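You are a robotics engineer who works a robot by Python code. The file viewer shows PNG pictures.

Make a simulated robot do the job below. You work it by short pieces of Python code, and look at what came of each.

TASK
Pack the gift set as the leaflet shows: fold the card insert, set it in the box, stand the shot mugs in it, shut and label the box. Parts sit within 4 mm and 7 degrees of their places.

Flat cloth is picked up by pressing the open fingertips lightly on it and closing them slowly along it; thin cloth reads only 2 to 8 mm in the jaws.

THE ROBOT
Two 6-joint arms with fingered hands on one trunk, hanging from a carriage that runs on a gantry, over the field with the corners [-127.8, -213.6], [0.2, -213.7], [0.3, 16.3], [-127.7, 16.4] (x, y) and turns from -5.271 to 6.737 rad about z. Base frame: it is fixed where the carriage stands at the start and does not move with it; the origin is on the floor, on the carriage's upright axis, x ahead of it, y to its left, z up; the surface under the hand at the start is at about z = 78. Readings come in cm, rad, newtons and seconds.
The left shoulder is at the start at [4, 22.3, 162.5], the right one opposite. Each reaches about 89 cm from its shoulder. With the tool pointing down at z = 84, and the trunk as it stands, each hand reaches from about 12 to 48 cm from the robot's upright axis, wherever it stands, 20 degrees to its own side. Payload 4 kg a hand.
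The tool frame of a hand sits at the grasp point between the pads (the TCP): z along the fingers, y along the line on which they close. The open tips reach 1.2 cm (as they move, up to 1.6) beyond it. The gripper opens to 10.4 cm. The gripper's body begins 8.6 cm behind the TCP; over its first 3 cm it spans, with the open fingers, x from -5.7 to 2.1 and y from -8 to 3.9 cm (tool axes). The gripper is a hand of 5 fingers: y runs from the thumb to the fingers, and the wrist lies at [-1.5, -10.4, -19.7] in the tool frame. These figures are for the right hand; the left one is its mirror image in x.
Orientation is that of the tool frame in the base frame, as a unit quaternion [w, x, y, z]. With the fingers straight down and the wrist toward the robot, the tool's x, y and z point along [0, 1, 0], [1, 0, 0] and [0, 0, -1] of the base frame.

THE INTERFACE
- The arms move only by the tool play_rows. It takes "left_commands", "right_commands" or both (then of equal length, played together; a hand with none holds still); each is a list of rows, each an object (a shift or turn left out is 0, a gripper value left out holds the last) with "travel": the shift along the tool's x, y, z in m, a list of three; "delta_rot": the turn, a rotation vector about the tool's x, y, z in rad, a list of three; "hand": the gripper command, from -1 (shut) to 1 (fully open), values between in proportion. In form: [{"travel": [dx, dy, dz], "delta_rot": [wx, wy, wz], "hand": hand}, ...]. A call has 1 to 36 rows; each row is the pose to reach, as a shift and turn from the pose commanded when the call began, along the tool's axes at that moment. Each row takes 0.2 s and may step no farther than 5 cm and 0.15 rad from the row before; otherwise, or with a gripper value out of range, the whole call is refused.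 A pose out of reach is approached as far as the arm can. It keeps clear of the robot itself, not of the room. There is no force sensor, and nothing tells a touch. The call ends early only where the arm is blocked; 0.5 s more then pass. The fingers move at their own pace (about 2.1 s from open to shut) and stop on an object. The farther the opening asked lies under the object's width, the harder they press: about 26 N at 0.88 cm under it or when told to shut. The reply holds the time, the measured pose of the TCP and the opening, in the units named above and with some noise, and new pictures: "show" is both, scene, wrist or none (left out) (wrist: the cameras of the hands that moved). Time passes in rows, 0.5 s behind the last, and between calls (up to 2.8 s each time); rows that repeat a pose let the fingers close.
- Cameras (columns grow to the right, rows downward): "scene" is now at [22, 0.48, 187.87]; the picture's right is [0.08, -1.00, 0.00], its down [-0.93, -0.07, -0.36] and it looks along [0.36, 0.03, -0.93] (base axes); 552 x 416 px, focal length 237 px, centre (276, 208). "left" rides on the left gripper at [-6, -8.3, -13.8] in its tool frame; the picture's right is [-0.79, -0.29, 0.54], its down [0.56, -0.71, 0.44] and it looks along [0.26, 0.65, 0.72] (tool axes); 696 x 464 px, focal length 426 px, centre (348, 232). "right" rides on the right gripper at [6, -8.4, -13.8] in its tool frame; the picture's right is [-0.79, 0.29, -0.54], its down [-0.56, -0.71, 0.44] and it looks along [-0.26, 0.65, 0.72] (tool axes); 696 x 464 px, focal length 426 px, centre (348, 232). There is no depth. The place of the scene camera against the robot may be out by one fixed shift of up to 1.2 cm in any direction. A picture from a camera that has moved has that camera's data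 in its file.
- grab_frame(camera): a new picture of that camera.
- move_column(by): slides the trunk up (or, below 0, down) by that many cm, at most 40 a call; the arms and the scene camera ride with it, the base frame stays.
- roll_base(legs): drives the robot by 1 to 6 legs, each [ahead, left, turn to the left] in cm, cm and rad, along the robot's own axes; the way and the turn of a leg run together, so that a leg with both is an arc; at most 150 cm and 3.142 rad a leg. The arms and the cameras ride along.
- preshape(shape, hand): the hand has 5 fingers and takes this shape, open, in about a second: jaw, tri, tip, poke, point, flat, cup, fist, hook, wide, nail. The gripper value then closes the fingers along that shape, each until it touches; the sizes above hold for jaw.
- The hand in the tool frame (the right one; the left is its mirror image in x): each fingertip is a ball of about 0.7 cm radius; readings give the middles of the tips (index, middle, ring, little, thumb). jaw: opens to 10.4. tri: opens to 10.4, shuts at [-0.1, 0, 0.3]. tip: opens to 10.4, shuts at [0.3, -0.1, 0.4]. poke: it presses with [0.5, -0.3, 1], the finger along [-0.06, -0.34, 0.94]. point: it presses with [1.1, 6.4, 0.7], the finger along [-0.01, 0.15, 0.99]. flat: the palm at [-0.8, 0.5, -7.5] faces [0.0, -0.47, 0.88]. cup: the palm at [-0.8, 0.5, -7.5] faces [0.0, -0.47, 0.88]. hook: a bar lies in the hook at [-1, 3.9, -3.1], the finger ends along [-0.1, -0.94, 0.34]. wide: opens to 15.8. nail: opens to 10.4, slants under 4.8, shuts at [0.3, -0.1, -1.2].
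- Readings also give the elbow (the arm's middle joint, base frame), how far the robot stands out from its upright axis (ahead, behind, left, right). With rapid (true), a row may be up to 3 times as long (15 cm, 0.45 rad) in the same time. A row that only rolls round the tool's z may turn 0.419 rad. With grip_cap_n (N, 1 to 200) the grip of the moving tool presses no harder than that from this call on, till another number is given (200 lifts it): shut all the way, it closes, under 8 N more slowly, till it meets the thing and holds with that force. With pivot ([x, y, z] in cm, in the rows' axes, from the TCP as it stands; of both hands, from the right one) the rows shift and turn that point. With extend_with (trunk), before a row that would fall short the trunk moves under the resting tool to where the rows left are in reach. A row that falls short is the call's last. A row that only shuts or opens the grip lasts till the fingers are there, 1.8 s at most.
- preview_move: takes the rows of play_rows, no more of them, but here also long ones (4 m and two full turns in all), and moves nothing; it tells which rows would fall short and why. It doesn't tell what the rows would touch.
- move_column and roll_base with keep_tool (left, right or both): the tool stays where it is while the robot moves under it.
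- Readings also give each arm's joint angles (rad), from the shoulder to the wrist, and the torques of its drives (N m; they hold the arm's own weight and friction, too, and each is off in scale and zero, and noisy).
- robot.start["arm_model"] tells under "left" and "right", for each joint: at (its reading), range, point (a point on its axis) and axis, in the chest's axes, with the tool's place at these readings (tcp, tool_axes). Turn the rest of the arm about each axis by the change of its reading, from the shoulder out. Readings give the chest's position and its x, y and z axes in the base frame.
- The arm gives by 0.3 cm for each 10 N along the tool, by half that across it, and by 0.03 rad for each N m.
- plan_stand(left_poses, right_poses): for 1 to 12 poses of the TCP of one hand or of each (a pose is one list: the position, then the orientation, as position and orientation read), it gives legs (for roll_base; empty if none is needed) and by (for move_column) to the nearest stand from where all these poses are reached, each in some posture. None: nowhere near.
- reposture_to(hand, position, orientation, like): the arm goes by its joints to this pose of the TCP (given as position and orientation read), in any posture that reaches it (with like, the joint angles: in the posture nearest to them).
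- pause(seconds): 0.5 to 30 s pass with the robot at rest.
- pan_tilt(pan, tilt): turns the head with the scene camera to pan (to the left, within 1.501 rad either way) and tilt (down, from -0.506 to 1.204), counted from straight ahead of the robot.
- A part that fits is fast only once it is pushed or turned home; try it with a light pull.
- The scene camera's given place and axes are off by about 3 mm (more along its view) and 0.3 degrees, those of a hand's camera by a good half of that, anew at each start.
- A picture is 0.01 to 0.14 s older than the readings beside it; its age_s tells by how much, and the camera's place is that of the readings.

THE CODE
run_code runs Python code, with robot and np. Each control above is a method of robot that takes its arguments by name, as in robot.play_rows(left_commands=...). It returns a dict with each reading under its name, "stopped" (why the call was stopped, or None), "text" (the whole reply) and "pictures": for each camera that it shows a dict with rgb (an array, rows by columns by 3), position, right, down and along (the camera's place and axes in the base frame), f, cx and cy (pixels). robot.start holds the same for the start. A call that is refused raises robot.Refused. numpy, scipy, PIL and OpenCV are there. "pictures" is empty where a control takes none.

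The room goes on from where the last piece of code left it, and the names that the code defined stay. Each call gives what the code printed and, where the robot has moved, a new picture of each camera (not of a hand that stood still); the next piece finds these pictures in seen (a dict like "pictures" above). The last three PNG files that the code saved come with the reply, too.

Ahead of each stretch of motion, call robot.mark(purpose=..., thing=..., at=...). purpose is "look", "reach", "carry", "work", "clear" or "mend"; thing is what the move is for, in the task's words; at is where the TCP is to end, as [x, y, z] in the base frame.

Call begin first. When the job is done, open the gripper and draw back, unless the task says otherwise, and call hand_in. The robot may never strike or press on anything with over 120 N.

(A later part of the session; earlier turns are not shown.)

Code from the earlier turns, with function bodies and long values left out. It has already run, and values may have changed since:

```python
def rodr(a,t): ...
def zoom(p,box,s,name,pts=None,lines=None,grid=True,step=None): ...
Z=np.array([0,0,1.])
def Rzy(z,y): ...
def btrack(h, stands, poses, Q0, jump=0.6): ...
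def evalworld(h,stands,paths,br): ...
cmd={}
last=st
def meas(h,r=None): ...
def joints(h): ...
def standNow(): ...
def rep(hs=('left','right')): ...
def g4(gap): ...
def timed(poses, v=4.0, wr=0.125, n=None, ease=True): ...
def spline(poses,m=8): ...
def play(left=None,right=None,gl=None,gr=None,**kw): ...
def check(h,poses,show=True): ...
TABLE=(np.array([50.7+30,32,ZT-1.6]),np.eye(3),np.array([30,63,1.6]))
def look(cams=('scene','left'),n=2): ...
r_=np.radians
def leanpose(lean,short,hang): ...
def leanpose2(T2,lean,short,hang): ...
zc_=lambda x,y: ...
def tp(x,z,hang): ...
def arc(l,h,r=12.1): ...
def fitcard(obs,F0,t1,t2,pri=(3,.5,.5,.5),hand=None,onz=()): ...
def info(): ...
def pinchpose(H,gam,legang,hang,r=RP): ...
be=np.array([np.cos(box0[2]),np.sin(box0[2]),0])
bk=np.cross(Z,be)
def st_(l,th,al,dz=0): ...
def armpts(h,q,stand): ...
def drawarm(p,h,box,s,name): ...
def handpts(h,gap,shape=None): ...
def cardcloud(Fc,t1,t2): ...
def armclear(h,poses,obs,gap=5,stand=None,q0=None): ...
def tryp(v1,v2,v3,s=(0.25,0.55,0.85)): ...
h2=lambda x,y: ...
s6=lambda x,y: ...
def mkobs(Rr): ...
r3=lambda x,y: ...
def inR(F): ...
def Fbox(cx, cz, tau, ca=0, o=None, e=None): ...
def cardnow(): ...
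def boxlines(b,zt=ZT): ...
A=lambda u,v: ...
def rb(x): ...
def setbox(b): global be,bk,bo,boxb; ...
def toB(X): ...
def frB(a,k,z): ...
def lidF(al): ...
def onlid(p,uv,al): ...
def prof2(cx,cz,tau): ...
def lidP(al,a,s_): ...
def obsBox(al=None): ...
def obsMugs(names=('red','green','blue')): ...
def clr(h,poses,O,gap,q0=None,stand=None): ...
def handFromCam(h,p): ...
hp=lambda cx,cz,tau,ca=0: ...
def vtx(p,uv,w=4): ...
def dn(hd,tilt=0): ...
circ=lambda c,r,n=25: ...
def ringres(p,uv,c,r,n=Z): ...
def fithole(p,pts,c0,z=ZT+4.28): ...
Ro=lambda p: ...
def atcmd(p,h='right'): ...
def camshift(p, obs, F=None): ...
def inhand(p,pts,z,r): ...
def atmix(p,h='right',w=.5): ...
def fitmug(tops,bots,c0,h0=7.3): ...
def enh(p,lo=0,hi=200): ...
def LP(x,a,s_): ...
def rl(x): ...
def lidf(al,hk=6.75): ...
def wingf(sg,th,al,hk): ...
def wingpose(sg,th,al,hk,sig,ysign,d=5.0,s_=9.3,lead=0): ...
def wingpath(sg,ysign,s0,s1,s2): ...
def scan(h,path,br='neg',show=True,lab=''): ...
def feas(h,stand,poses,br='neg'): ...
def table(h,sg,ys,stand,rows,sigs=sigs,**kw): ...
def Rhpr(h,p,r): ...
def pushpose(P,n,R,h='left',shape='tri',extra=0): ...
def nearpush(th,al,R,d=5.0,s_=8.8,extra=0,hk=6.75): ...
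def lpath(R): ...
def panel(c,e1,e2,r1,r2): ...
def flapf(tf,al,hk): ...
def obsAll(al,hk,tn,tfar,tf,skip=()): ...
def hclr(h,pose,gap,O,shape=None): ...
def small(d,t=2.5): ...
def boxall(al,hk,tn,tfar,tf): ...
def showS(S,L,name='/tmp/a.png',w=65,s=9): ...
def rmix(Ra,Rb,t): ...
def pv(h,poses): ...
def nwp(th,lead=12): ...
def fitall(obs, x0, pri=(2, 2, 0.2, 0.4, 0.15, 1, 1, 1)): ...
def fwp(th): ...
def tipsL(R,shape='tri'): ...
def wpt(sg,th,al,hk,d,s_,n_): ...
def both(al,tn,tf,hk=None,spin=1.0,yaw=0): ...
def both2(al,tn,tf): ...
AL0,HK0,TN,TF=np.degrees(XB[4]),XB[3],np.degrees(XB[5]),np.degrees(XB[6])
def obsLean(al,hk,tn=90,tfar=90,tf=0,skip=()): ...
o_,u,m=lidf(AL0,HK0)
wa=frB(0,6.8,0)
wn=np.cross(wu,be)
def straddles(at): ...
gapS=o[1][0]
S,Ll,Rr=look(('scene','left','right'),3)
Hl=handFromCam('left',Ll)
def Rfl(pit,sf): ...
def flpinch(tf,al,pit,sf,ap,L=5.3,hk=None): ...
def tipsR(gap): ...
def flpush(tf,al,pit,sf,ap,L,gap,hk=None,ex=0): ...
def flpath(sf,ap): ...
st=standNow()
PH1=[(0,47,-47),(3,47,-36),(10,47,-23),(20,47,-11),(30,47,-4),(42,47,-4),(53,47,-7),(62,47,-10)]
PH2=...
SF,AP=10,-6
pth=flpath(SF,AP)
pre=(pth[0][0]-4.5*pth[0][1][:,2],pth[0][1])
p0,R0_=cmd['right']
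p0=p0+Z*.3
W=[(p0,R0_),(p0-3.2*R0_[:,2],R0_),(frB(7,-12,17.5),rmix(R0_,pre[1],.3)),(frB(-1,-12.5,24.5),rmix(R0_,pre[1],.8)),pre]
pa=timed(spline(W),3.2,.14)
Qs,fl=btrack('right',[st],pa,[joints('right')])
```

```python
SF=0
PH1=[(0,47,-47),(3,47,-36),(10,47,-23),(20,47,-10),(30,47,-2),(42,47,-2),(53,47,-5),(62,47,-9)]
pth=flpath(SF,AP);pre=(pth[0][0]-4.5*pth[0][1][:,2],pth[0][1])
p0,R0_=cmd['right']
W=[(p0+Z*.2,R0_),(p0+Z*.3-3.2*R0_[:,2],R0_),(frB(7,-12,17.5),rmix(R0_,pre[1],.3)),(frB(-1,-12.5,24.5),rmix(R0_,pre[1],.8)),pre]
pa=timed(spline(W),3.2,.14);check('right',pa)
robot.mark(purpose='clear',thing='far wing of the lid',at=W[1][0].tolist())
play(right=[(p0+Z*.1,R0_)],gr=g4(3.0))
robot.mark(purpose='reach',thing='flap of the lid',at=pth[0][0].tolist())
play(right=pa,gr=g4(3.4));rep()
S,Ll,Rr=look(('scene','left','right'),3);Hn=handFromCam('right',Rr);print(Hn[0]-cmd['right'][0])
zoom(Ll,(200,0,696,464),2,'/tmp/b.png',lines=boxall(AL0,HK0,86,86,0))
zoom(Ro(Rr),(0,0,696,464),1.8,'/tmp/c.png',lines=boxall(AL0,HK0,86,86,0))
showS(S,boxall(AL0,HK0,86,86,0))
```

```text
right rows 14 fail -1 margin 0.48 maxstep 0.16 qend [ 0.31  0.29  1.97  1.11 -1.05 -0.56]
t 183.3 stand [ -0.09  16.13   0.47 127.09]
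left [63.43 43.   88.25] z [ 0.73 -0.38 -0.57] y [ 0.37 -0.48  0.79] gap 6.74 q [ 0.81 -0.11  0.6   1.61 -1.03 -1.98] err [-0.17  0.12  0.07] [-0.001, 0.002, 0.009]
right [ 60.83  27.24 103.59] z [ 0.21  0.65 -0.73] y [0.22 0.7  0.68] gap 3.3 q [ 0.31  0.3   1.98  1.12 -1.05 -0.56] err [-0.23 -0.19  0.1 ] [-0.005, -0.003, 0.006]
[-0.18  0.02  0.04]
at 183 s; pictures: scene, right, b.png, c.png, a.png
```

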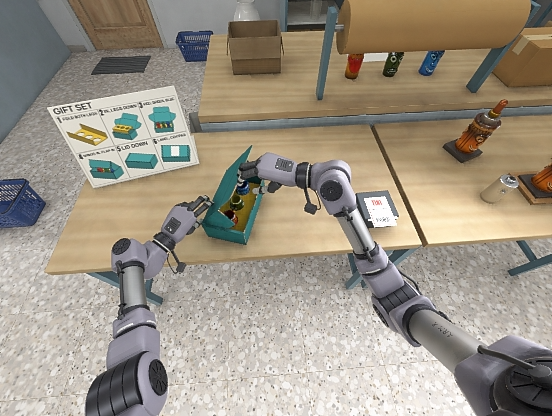

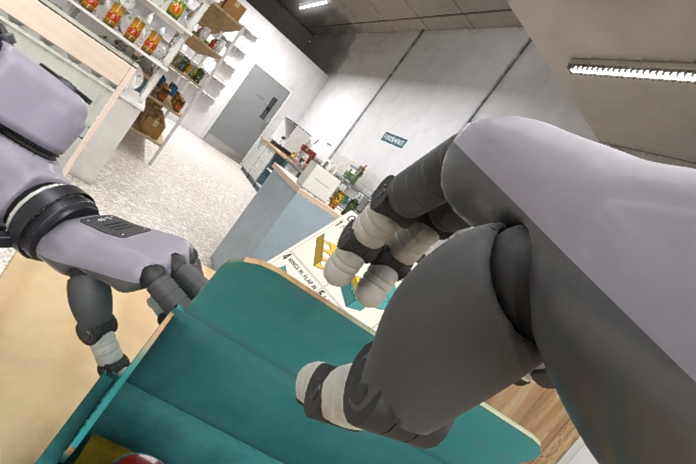

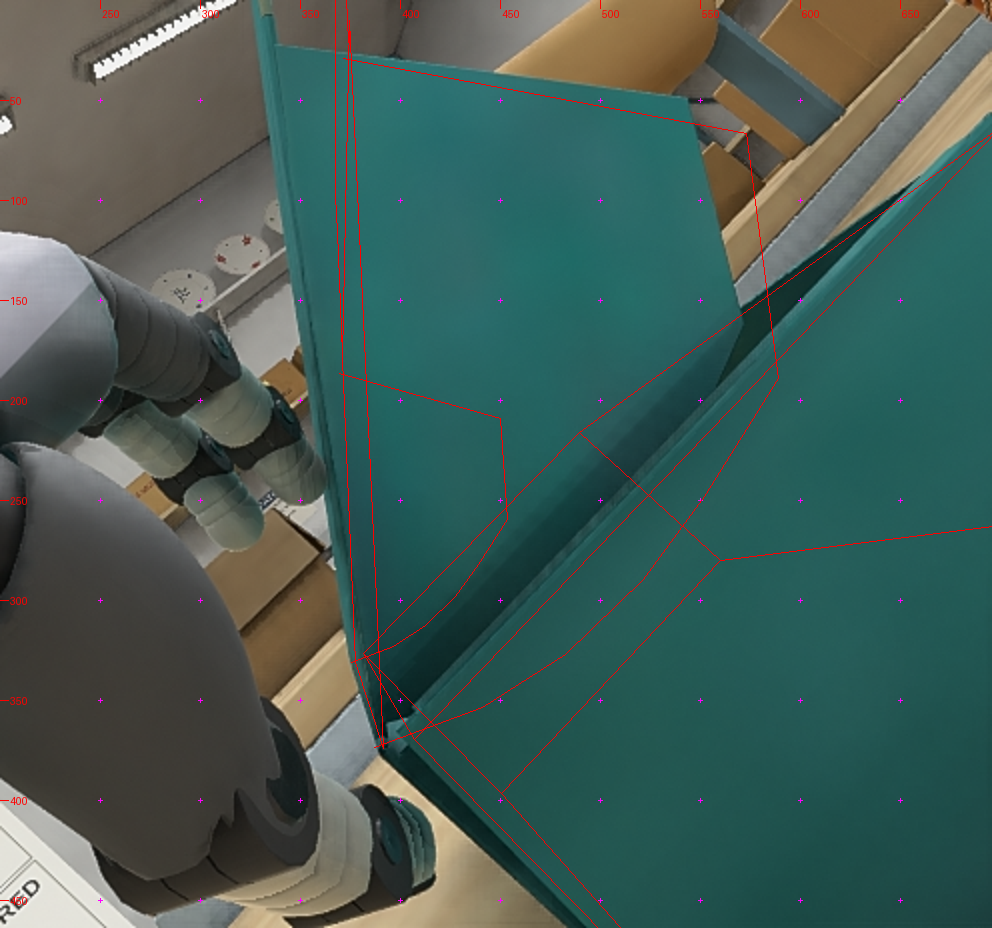

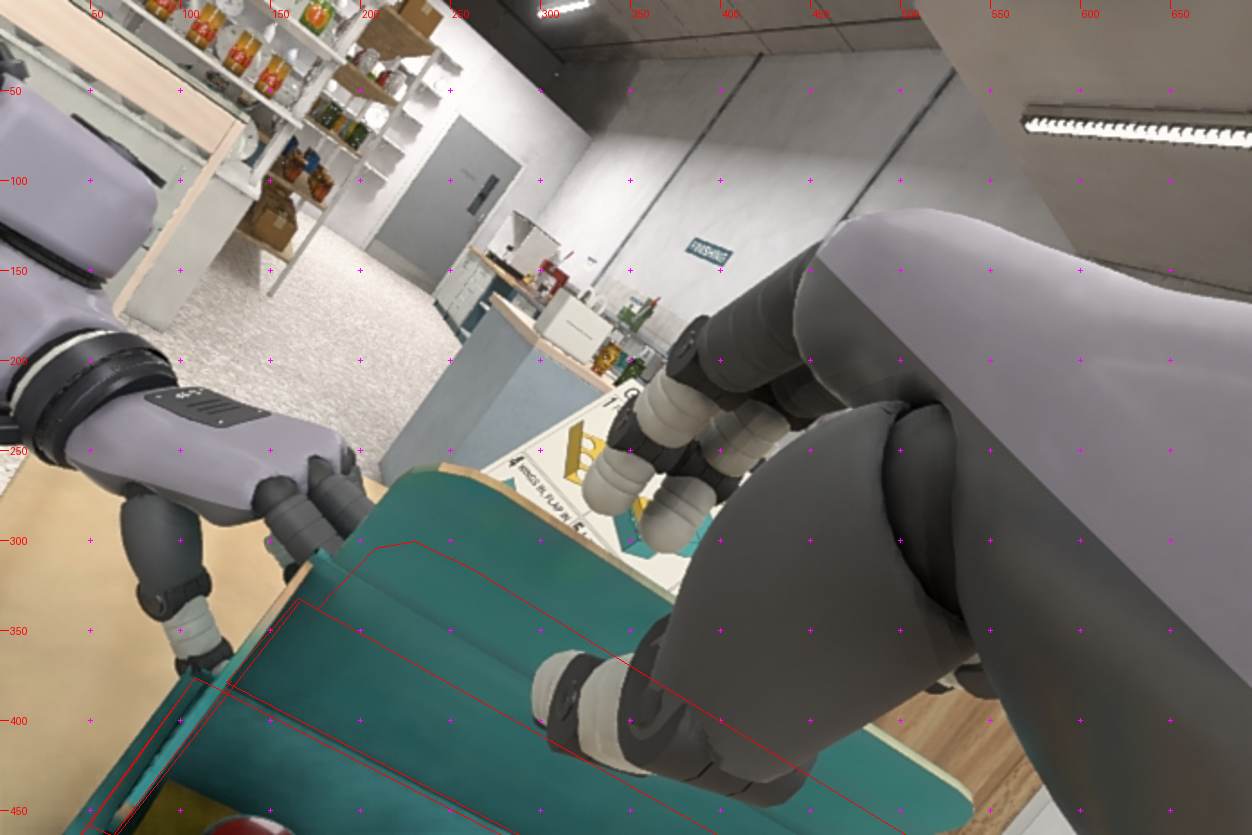

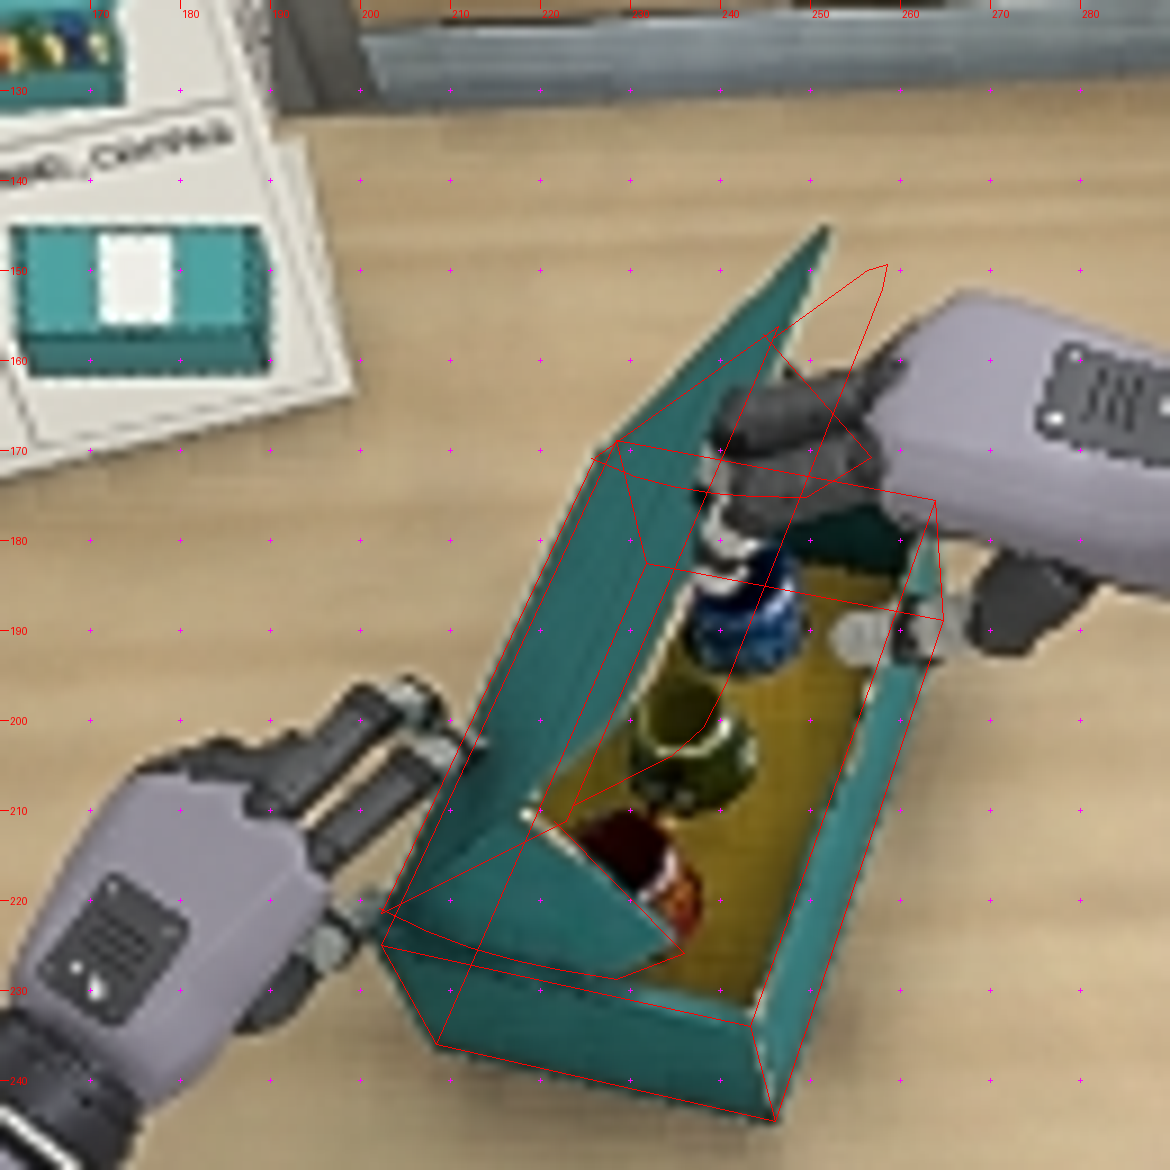

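```python
import inspect
S,Ll,Rr=look(['scene','left','right'],3)
rep()
showS(S,boxall(53,HK0,95,95,0),'/tmp/a.png')
zoom(Ll,(0,0,696,464),1.6,'/tmp/b.png',lines=boxall(53,HK0,95,95,0))
zoom(Ro(Rr),(0,0,696,464),1.6,'/tmp/c.png',lines=boxall(53,HK0,95,95,0))
print(boxb,AL0,HK0,SF,AP)
```

```text
t 183.3 stand [ -0.09  16.13   0.47 127.09]
left [63.43 43.   88.25] z [ 0.73 -0.38 -0.57] y [ 0.37 -0.48  0.79] gap 6.74 q [ 0.81 -0.11  0.6   1.61 -1.03 -1.98] err [-0.17  0.12  0.07] [-0.001, 0.002, 0.009]
right [ 60.83  27.24 103.59] z [ 0.21  0.65 -0.73] y [0.22 0.7  0.68] gap 3.3 q [ 0.31  0.3   1.98  1.12 -1.05 -0.56] err [-0.23 -0.19  0.1 ] [-0.005, -0.003, 0.006]
[69.37 33.59 -0.31 24.71 13.87  8.13] 46.99988501163795 7.4036757889553755 0 -6
at 183 s; pictures: a.png, b.png, c.png
```

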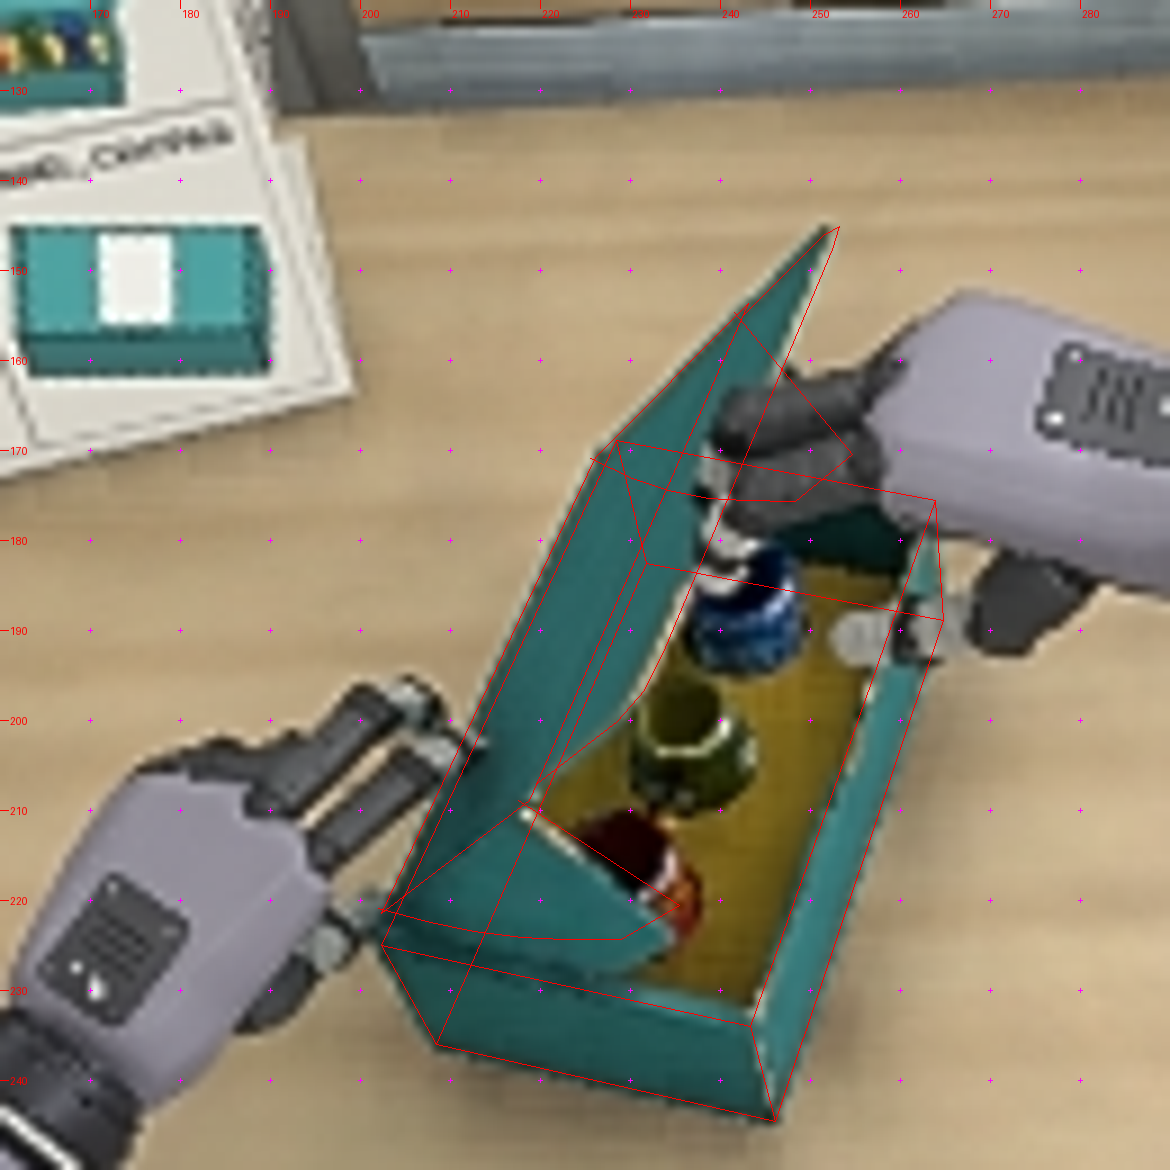

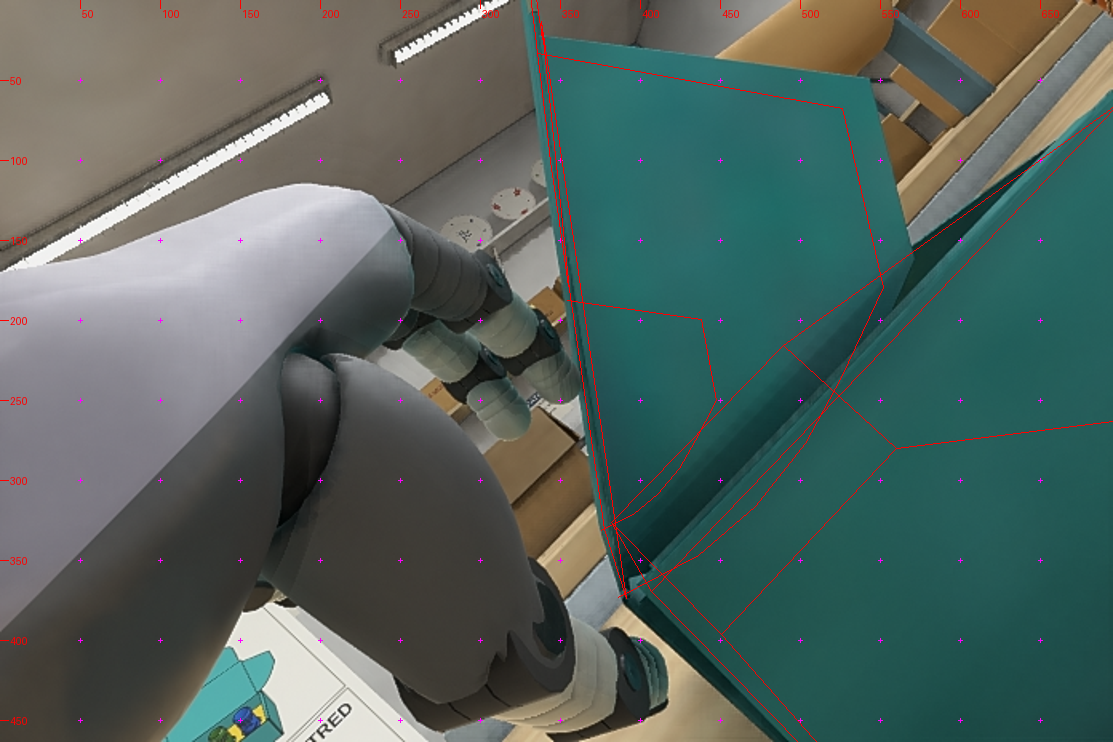

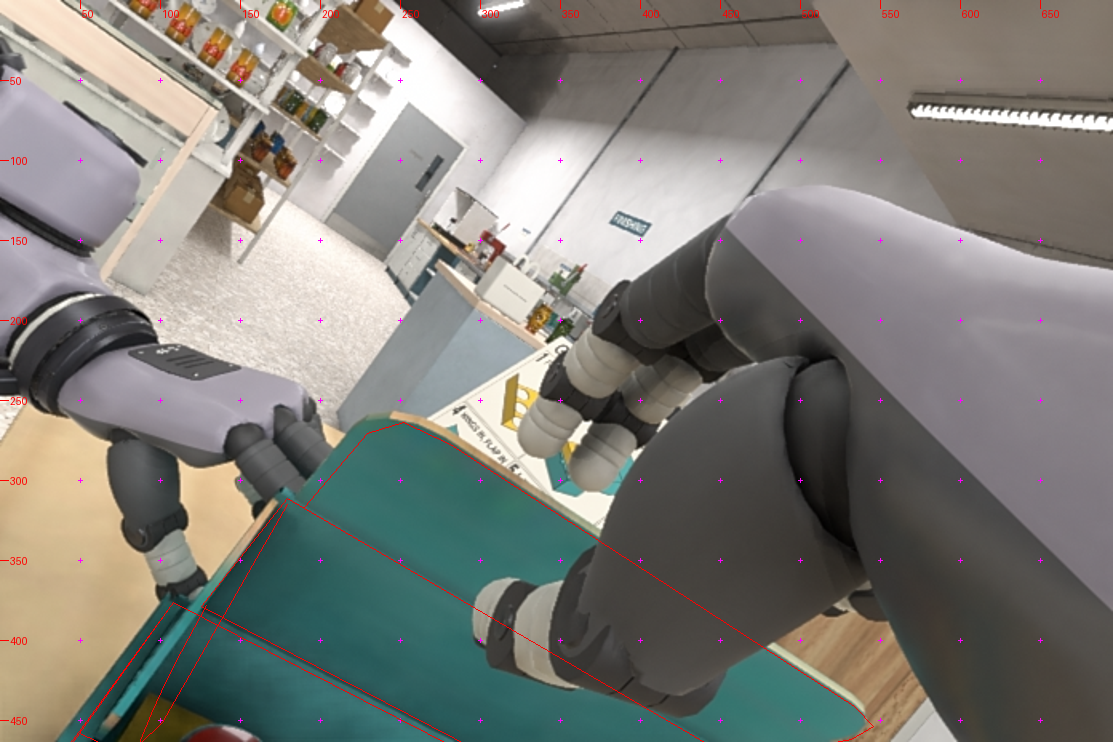

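```python
zoom(Ro(Rr),(80,240,330,420),5,'/tmp/a.png',lines=boxall(53,HK0,88,88,0))
zoom(Ro(Rr),(400,350,600,464),5,'/tmp/b.png',lines=boxall(53,HK0,88,88,0))
zoom(Ll,(300,0,696,464),2.5,'/tmp/c.png',lines=boxall(53,HK0,88,88,0))
print(PH1,PH2)
```

```text
[(0, 47, -47), (3, 47, -36), (10, 47, -23), (20, 47, -10), (30, 47, -2), (42, 47, -2), (53, 47, -5), (62, 47, -9)] [(65, 47, -11, 5.25, 2.5), (70, 47, -13, 5.15, 4.5), (81, 46, -18, 4.95, 4.5), (93, 45, -27, 4.7, 4.5), (104, 43.5, -37, 4.45, 4.5), (111, 41, -45, 4.3, 4.5), (111, 35, -48, 4.15, 4.5), (110, 29, -50, 4.05, 4.5), (107, 23, -50, 3.95, 4.5)]
at 183 s; pictures: a.png, b.png, c.png
```

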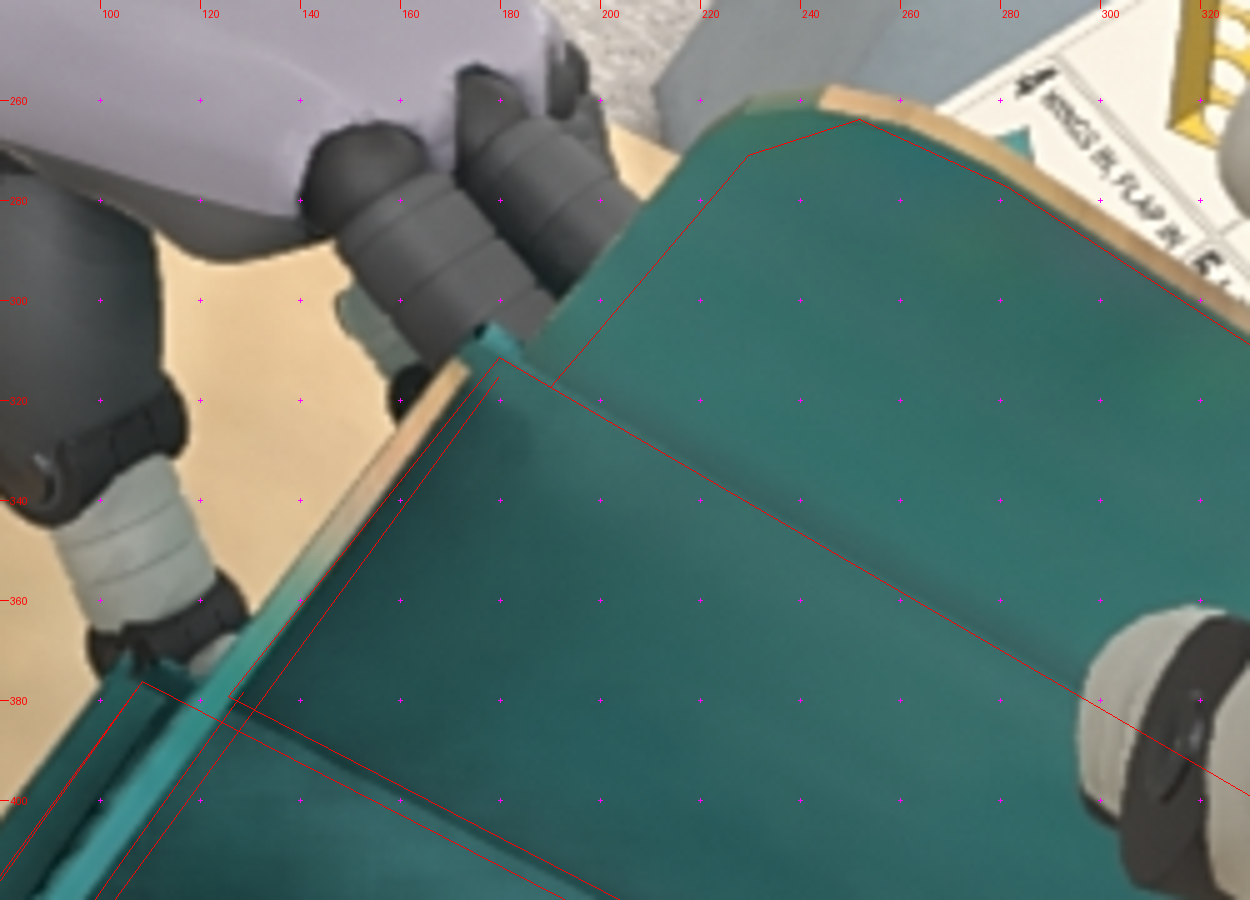

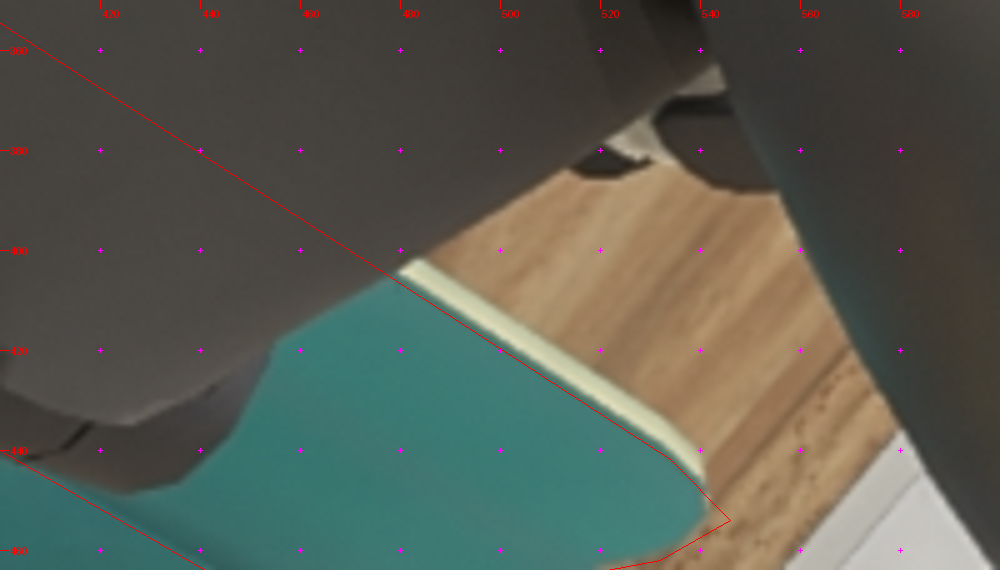

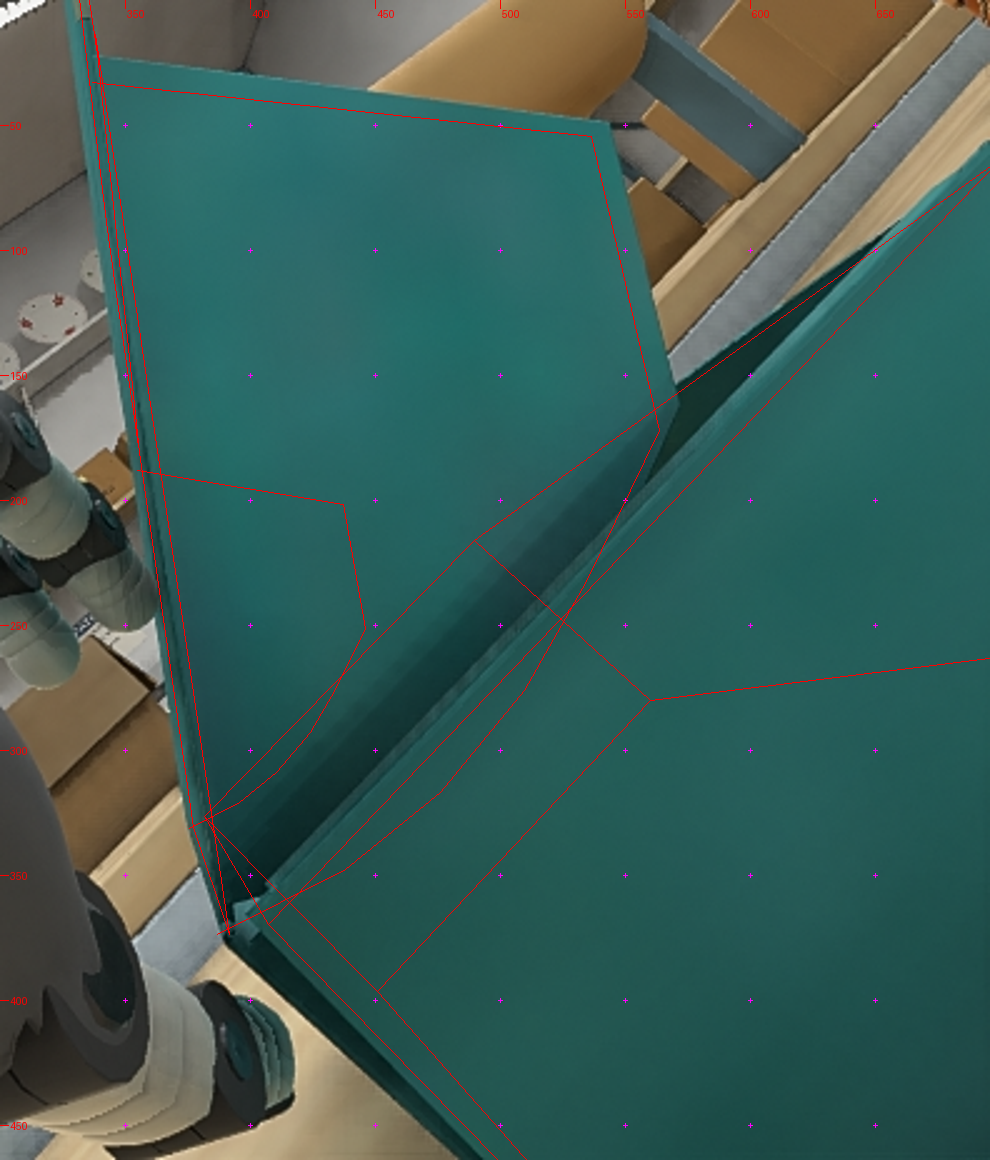

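```python
AL0=53.4
print('tcp box',toB(cmd['right'][0]),toB(meas('right')[0]))
c,f,n=flapf(0,AL0,HK0)
for nm,T in (('fing',np.array([.75,2.35,.4])),('thumb',np.array([0,-2.4,.25]))):
    P=meas('right')[0]+meas('right')[1]@T
    print(nm,'a',(P-c)@be,'L',(P-c)@f,'n',(P-c)@n)
W=[cmd['right'],flpinch(0,AL0,-50,SF,AP,L=8.3),flpinch(0,AL0,-52,SF,AP,L=5.3)]
for w in W:print(toB(w[0]))
p=timed(spline(W),v=1.2,wr=.06)
O=obsLean(AL0,HK0,88,88,0)
for x in p:print(toB(x[0]),hclr('right',x,3.3,{k:O[k] for k in('flap','lid','nw')}))
check('right',p);pv('right',p)
print(last['left_fingertips'] if 'left_fingertips' in last else [k for k in last.keys()])
```

```text
tcp box [-6.   -8.43 25.44] [-6.16 -8.68 25.54]
fing a -6.928883210029239 L 10.074429520143099 n -0.3794509357765081
thumb a -6.141721945222293 L 9.711848926339059 n -5.111935743589859
[-6.   -8.43 25.44]
[-6.   -5.54 25.89]
[-6.   -3.74 23.49]
[-6.   -8.04 25.57] {'flap': 1.4, 'lid': 9.0, 'nw': 12.0}
[-6.   -7.13 25.79] {'flap': 1.2, 'lid': 8.6, 'nw': 11.7}
[-6.   -6.   25.89] {'flap': 1.4, 'lid': 8.1, 'nw': 11.2}
[-6.   -4.93 25.64] {'flap': 1.2, 'lid': 7.2, 'nw': 10.5}
[-6.   -4.25 24.74] {'flap': 1.2, 'lid': 6.1, 'nw': 9.5}
[-6.   -3.87 23.88] {'flap': 0.8, 'lid': 5.4, 'nw': 8.7}
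[-6.   -3.74 23.49] {'flap': 0.4, 'lid': 5.0, 'nw': 8.3}
right rows 7 fail -1 margin 0.51 maxstep 0.05 qend [ 0.42  0.11  1.83  0.93 -1.17 -0.61]
preview right 7 every row is in reach
[[-0.93, 4.06, 0.43], [1.01, 4.01, 0.4], [2.58, -0.68, -5.51], [4.13, -1.0, -6.19], [0.05, -4.08, 0.32]]
at 183 s; pictures: scene
```

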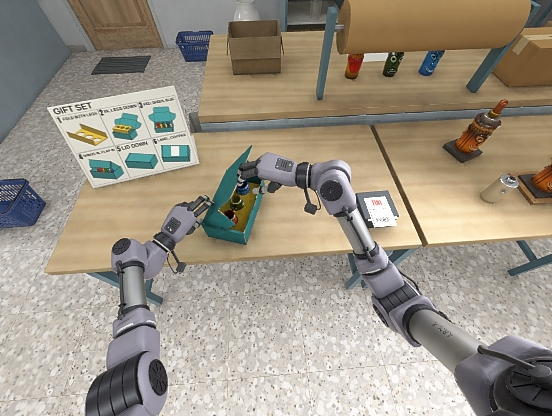

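```python
W=[cmd['right'],flpinch(0,52.6,-50,SF,AP,L=8.3),flpinch(0,52.6,-52,SF,AP,L=5.3)]
p=timed(spline(W),v=1.3,wr=.06)
robot.mark(purpose='reach',thing='flap of the box lid',at=[float(x) for x in W[-1][0]])
G=[g4(3.3)]*(len(p)-2)+[g4(2.6),g4(1.8)]
p2=p+[p[-1]];G+=[-1]
ok=play(right=p2,gr=G)
rep()
S,Ll,Rr=look(['scene','left','right'],2)
showS(S,boxall(52.6,HK0,88,88,0),'/tmp/a.png')
zoom(Ll,(0,0,696,464),1.6,'/tmp/b.png',lines=boxall(52.6,HK0,88,88,0))
zoom(Ro(Rr),(0,0,696,464),1.6,'/tmp/c.png',lines=boxall(52.6,HK0,88,88,0))
```

```text
t 186.3 stand [ -0.11  16.11   0.47 127.09]
left [63.38 42.8  88.2 ] z [ 0.72 -0.38 -0.58] y [ 0.37 -0.49  0.79] gap 6.71 q [ 0.81 -0.11  0.6   1.61 -1.03 -1.98] err [-0.22 -0.08  0.02] [-0.002, 0.004, 0.003]
right [ 62.26  31.56 101.41] z [ 0.19  0.58 -0.79] y [0.24 0.75 0.61] gap 0.0 q [ 0.41  0.12  1.84  0.93 -1.17 -0.61] err [-0.19 -0.13  0.02] [-0.004, -0.003, 0.003]
at 186 s; pictures: scene, right, a.png, b.png, c.png
```

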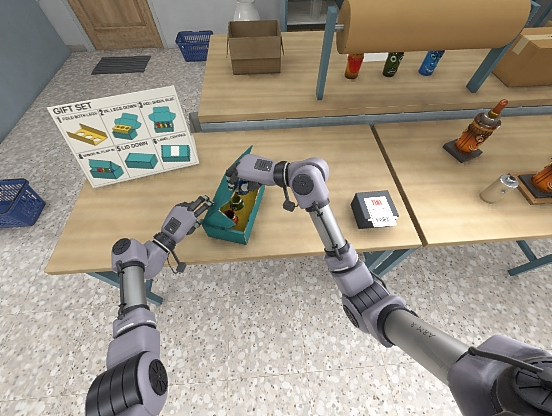

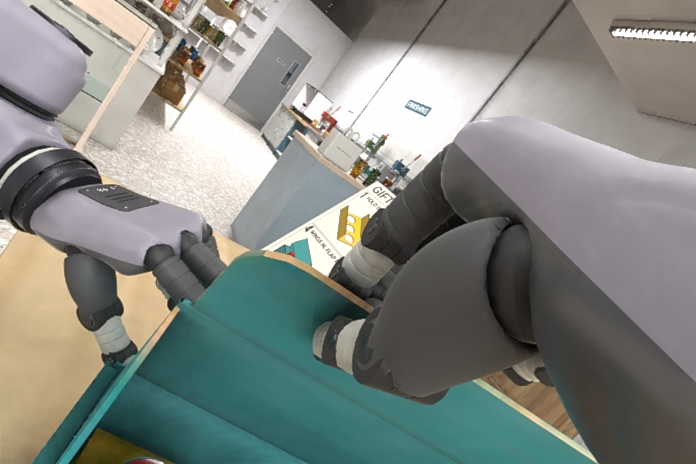

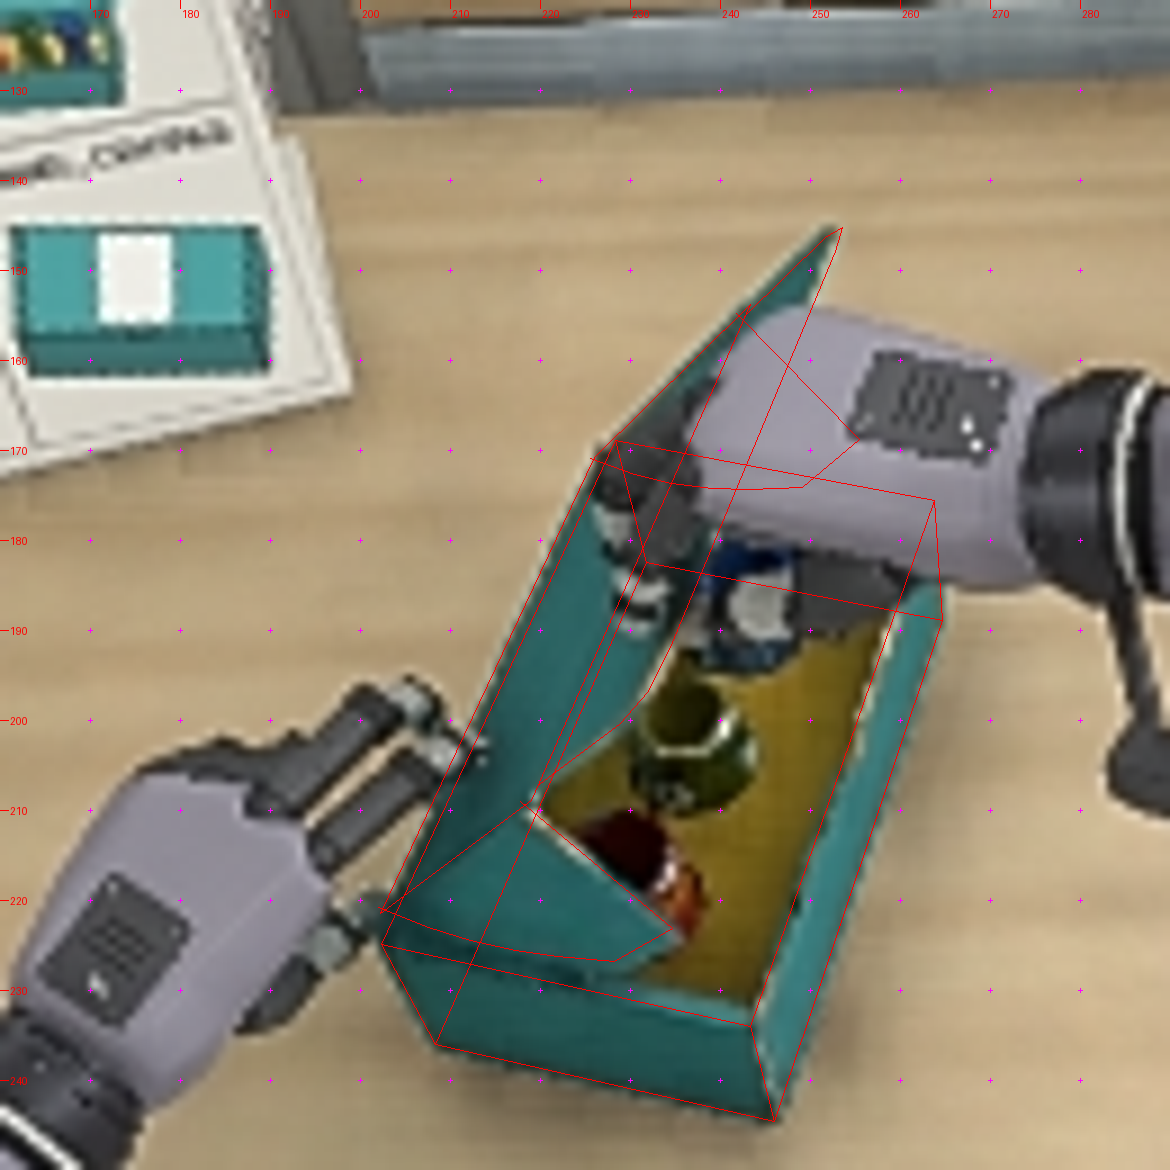

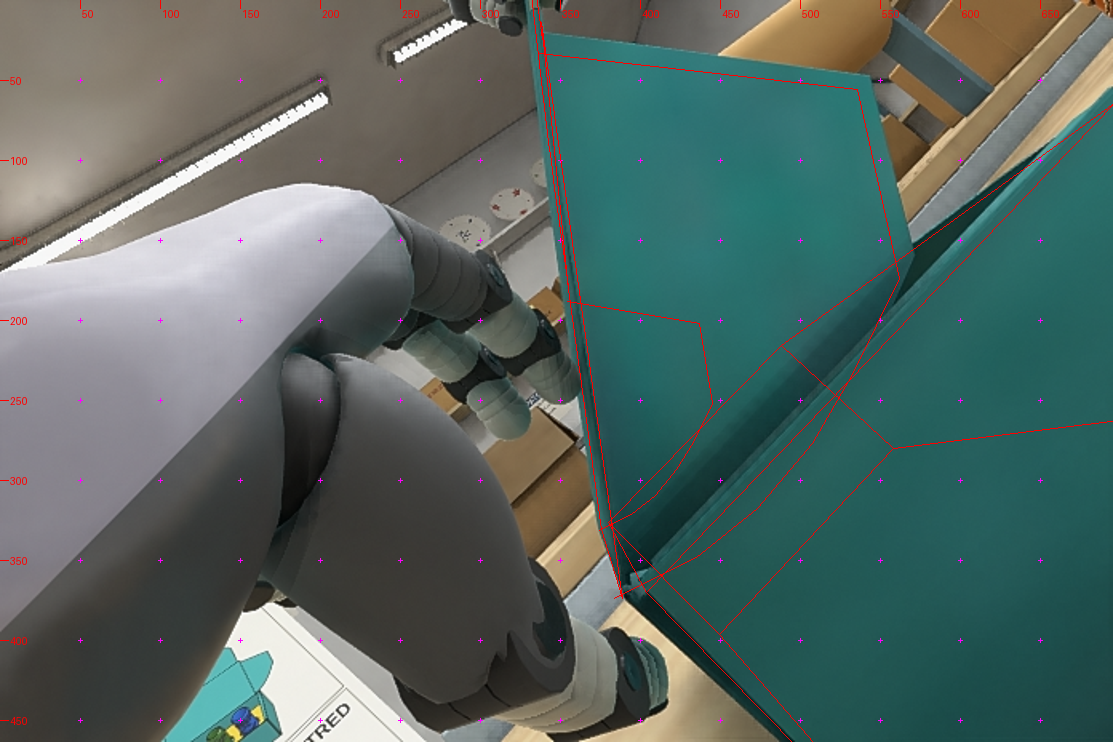

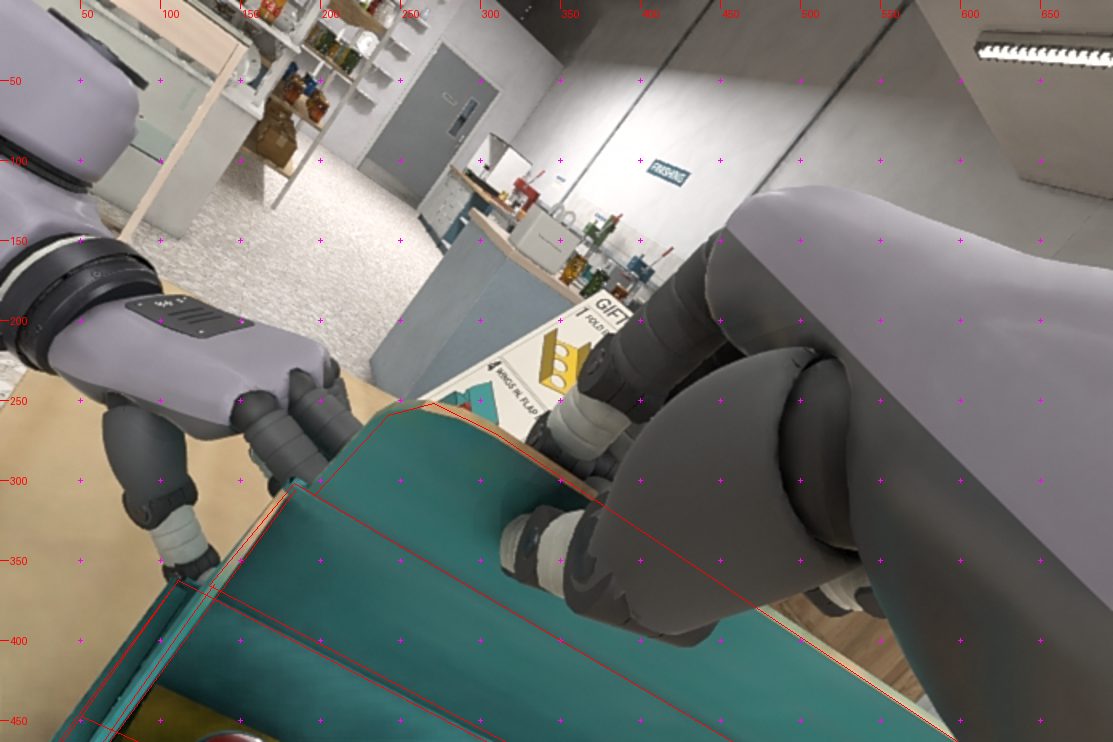

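```python
W=[cmd['right']]+[flpinch(*a,SF,AP) for a in [(1,49.3,-44),(4,47.3,-34),(10,47,-23),(20,47,-10),(30,47,-2)]]
p=timed(spline(W),v=1.2,wr=.085)
P0,R0=cmd['left'];th=P0+R0@np.array([0.05,-4.08,.32])
def lrot(a):
    Q=rodr(be*r_(a)) if len(inspect.signature(rodr).parameters)==1 else rodr(be,r_(a))
    return th+Q@(P0-th),Q@R0
pl=[lrot(3*min(1,max(0,(i-1)/4))) for i in range(len(p))]
print(len(p),toB(pl[-1][0]+pl[-1][1]@np.array([-.93,4.06,.43])),toB(P0+R0@np.array([-.93,4.06,.43])))
if check('right',p) and check('left',pl) and pv('right',p):
    robot.mark(purpose='work',thing='flap of the box lid',at=[float(x) for x in W[-1][0]])
    ok=play(left=pl,right=p)
rep()
S,Ll,Rr=look(['scene','left','right'],2)
B=boxall(47,HK0,88,88,30)
showS(S,B,'/tmp/a.png')
zoom(Ll,(0,0,696,464),1.6,'/tmp/b.png',lines=B)
zoom(Ro(Rr),(0,0,696,464),1.6,'/tmp/c.png',lines=B)
```

```text
12 [-6.28  4.38 12.69] [-6.28  4.7  12.9 ]
right rows 12 fail -1 margin 0.26 maxstep 0.22 qend [ 0.31  0.29  1.21  2.6  -1.05 -2.04]
left rows 12 fail -1 margin 0.29 maxstep 0.03 qend [ 0.79 -0.11  0.64  1.57 -1.03 -1.99]
preview right 12 every row is in reach
t 189.4 stand [ -0.09  16.08   0.47 127.09]
left [63.35 42.65 88.14] z [ 0.73 -0.35 -0.58] y [ 0.36 -0.53  0.77] gap 6.68 q [ 0.77 -0.12  0.67  1.57 -1.03 -1.98] err [-0.19 -0.06  0.04] [-0.001, -0.002, 0.004]
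right [61.46 28.58 97.71] z [ 0.31  0.95 -0.04] y [0.01 0.04 1.  ] gap 0.0 q [ 0.3   0.3   1.23  2.6  -1.04 -2.04] err [-0.07 -0.29  0.07] [-0.006, 0.001, -0.003]
at 189 s; pictures: scene, right, left, a.png, b.png, c.png
```

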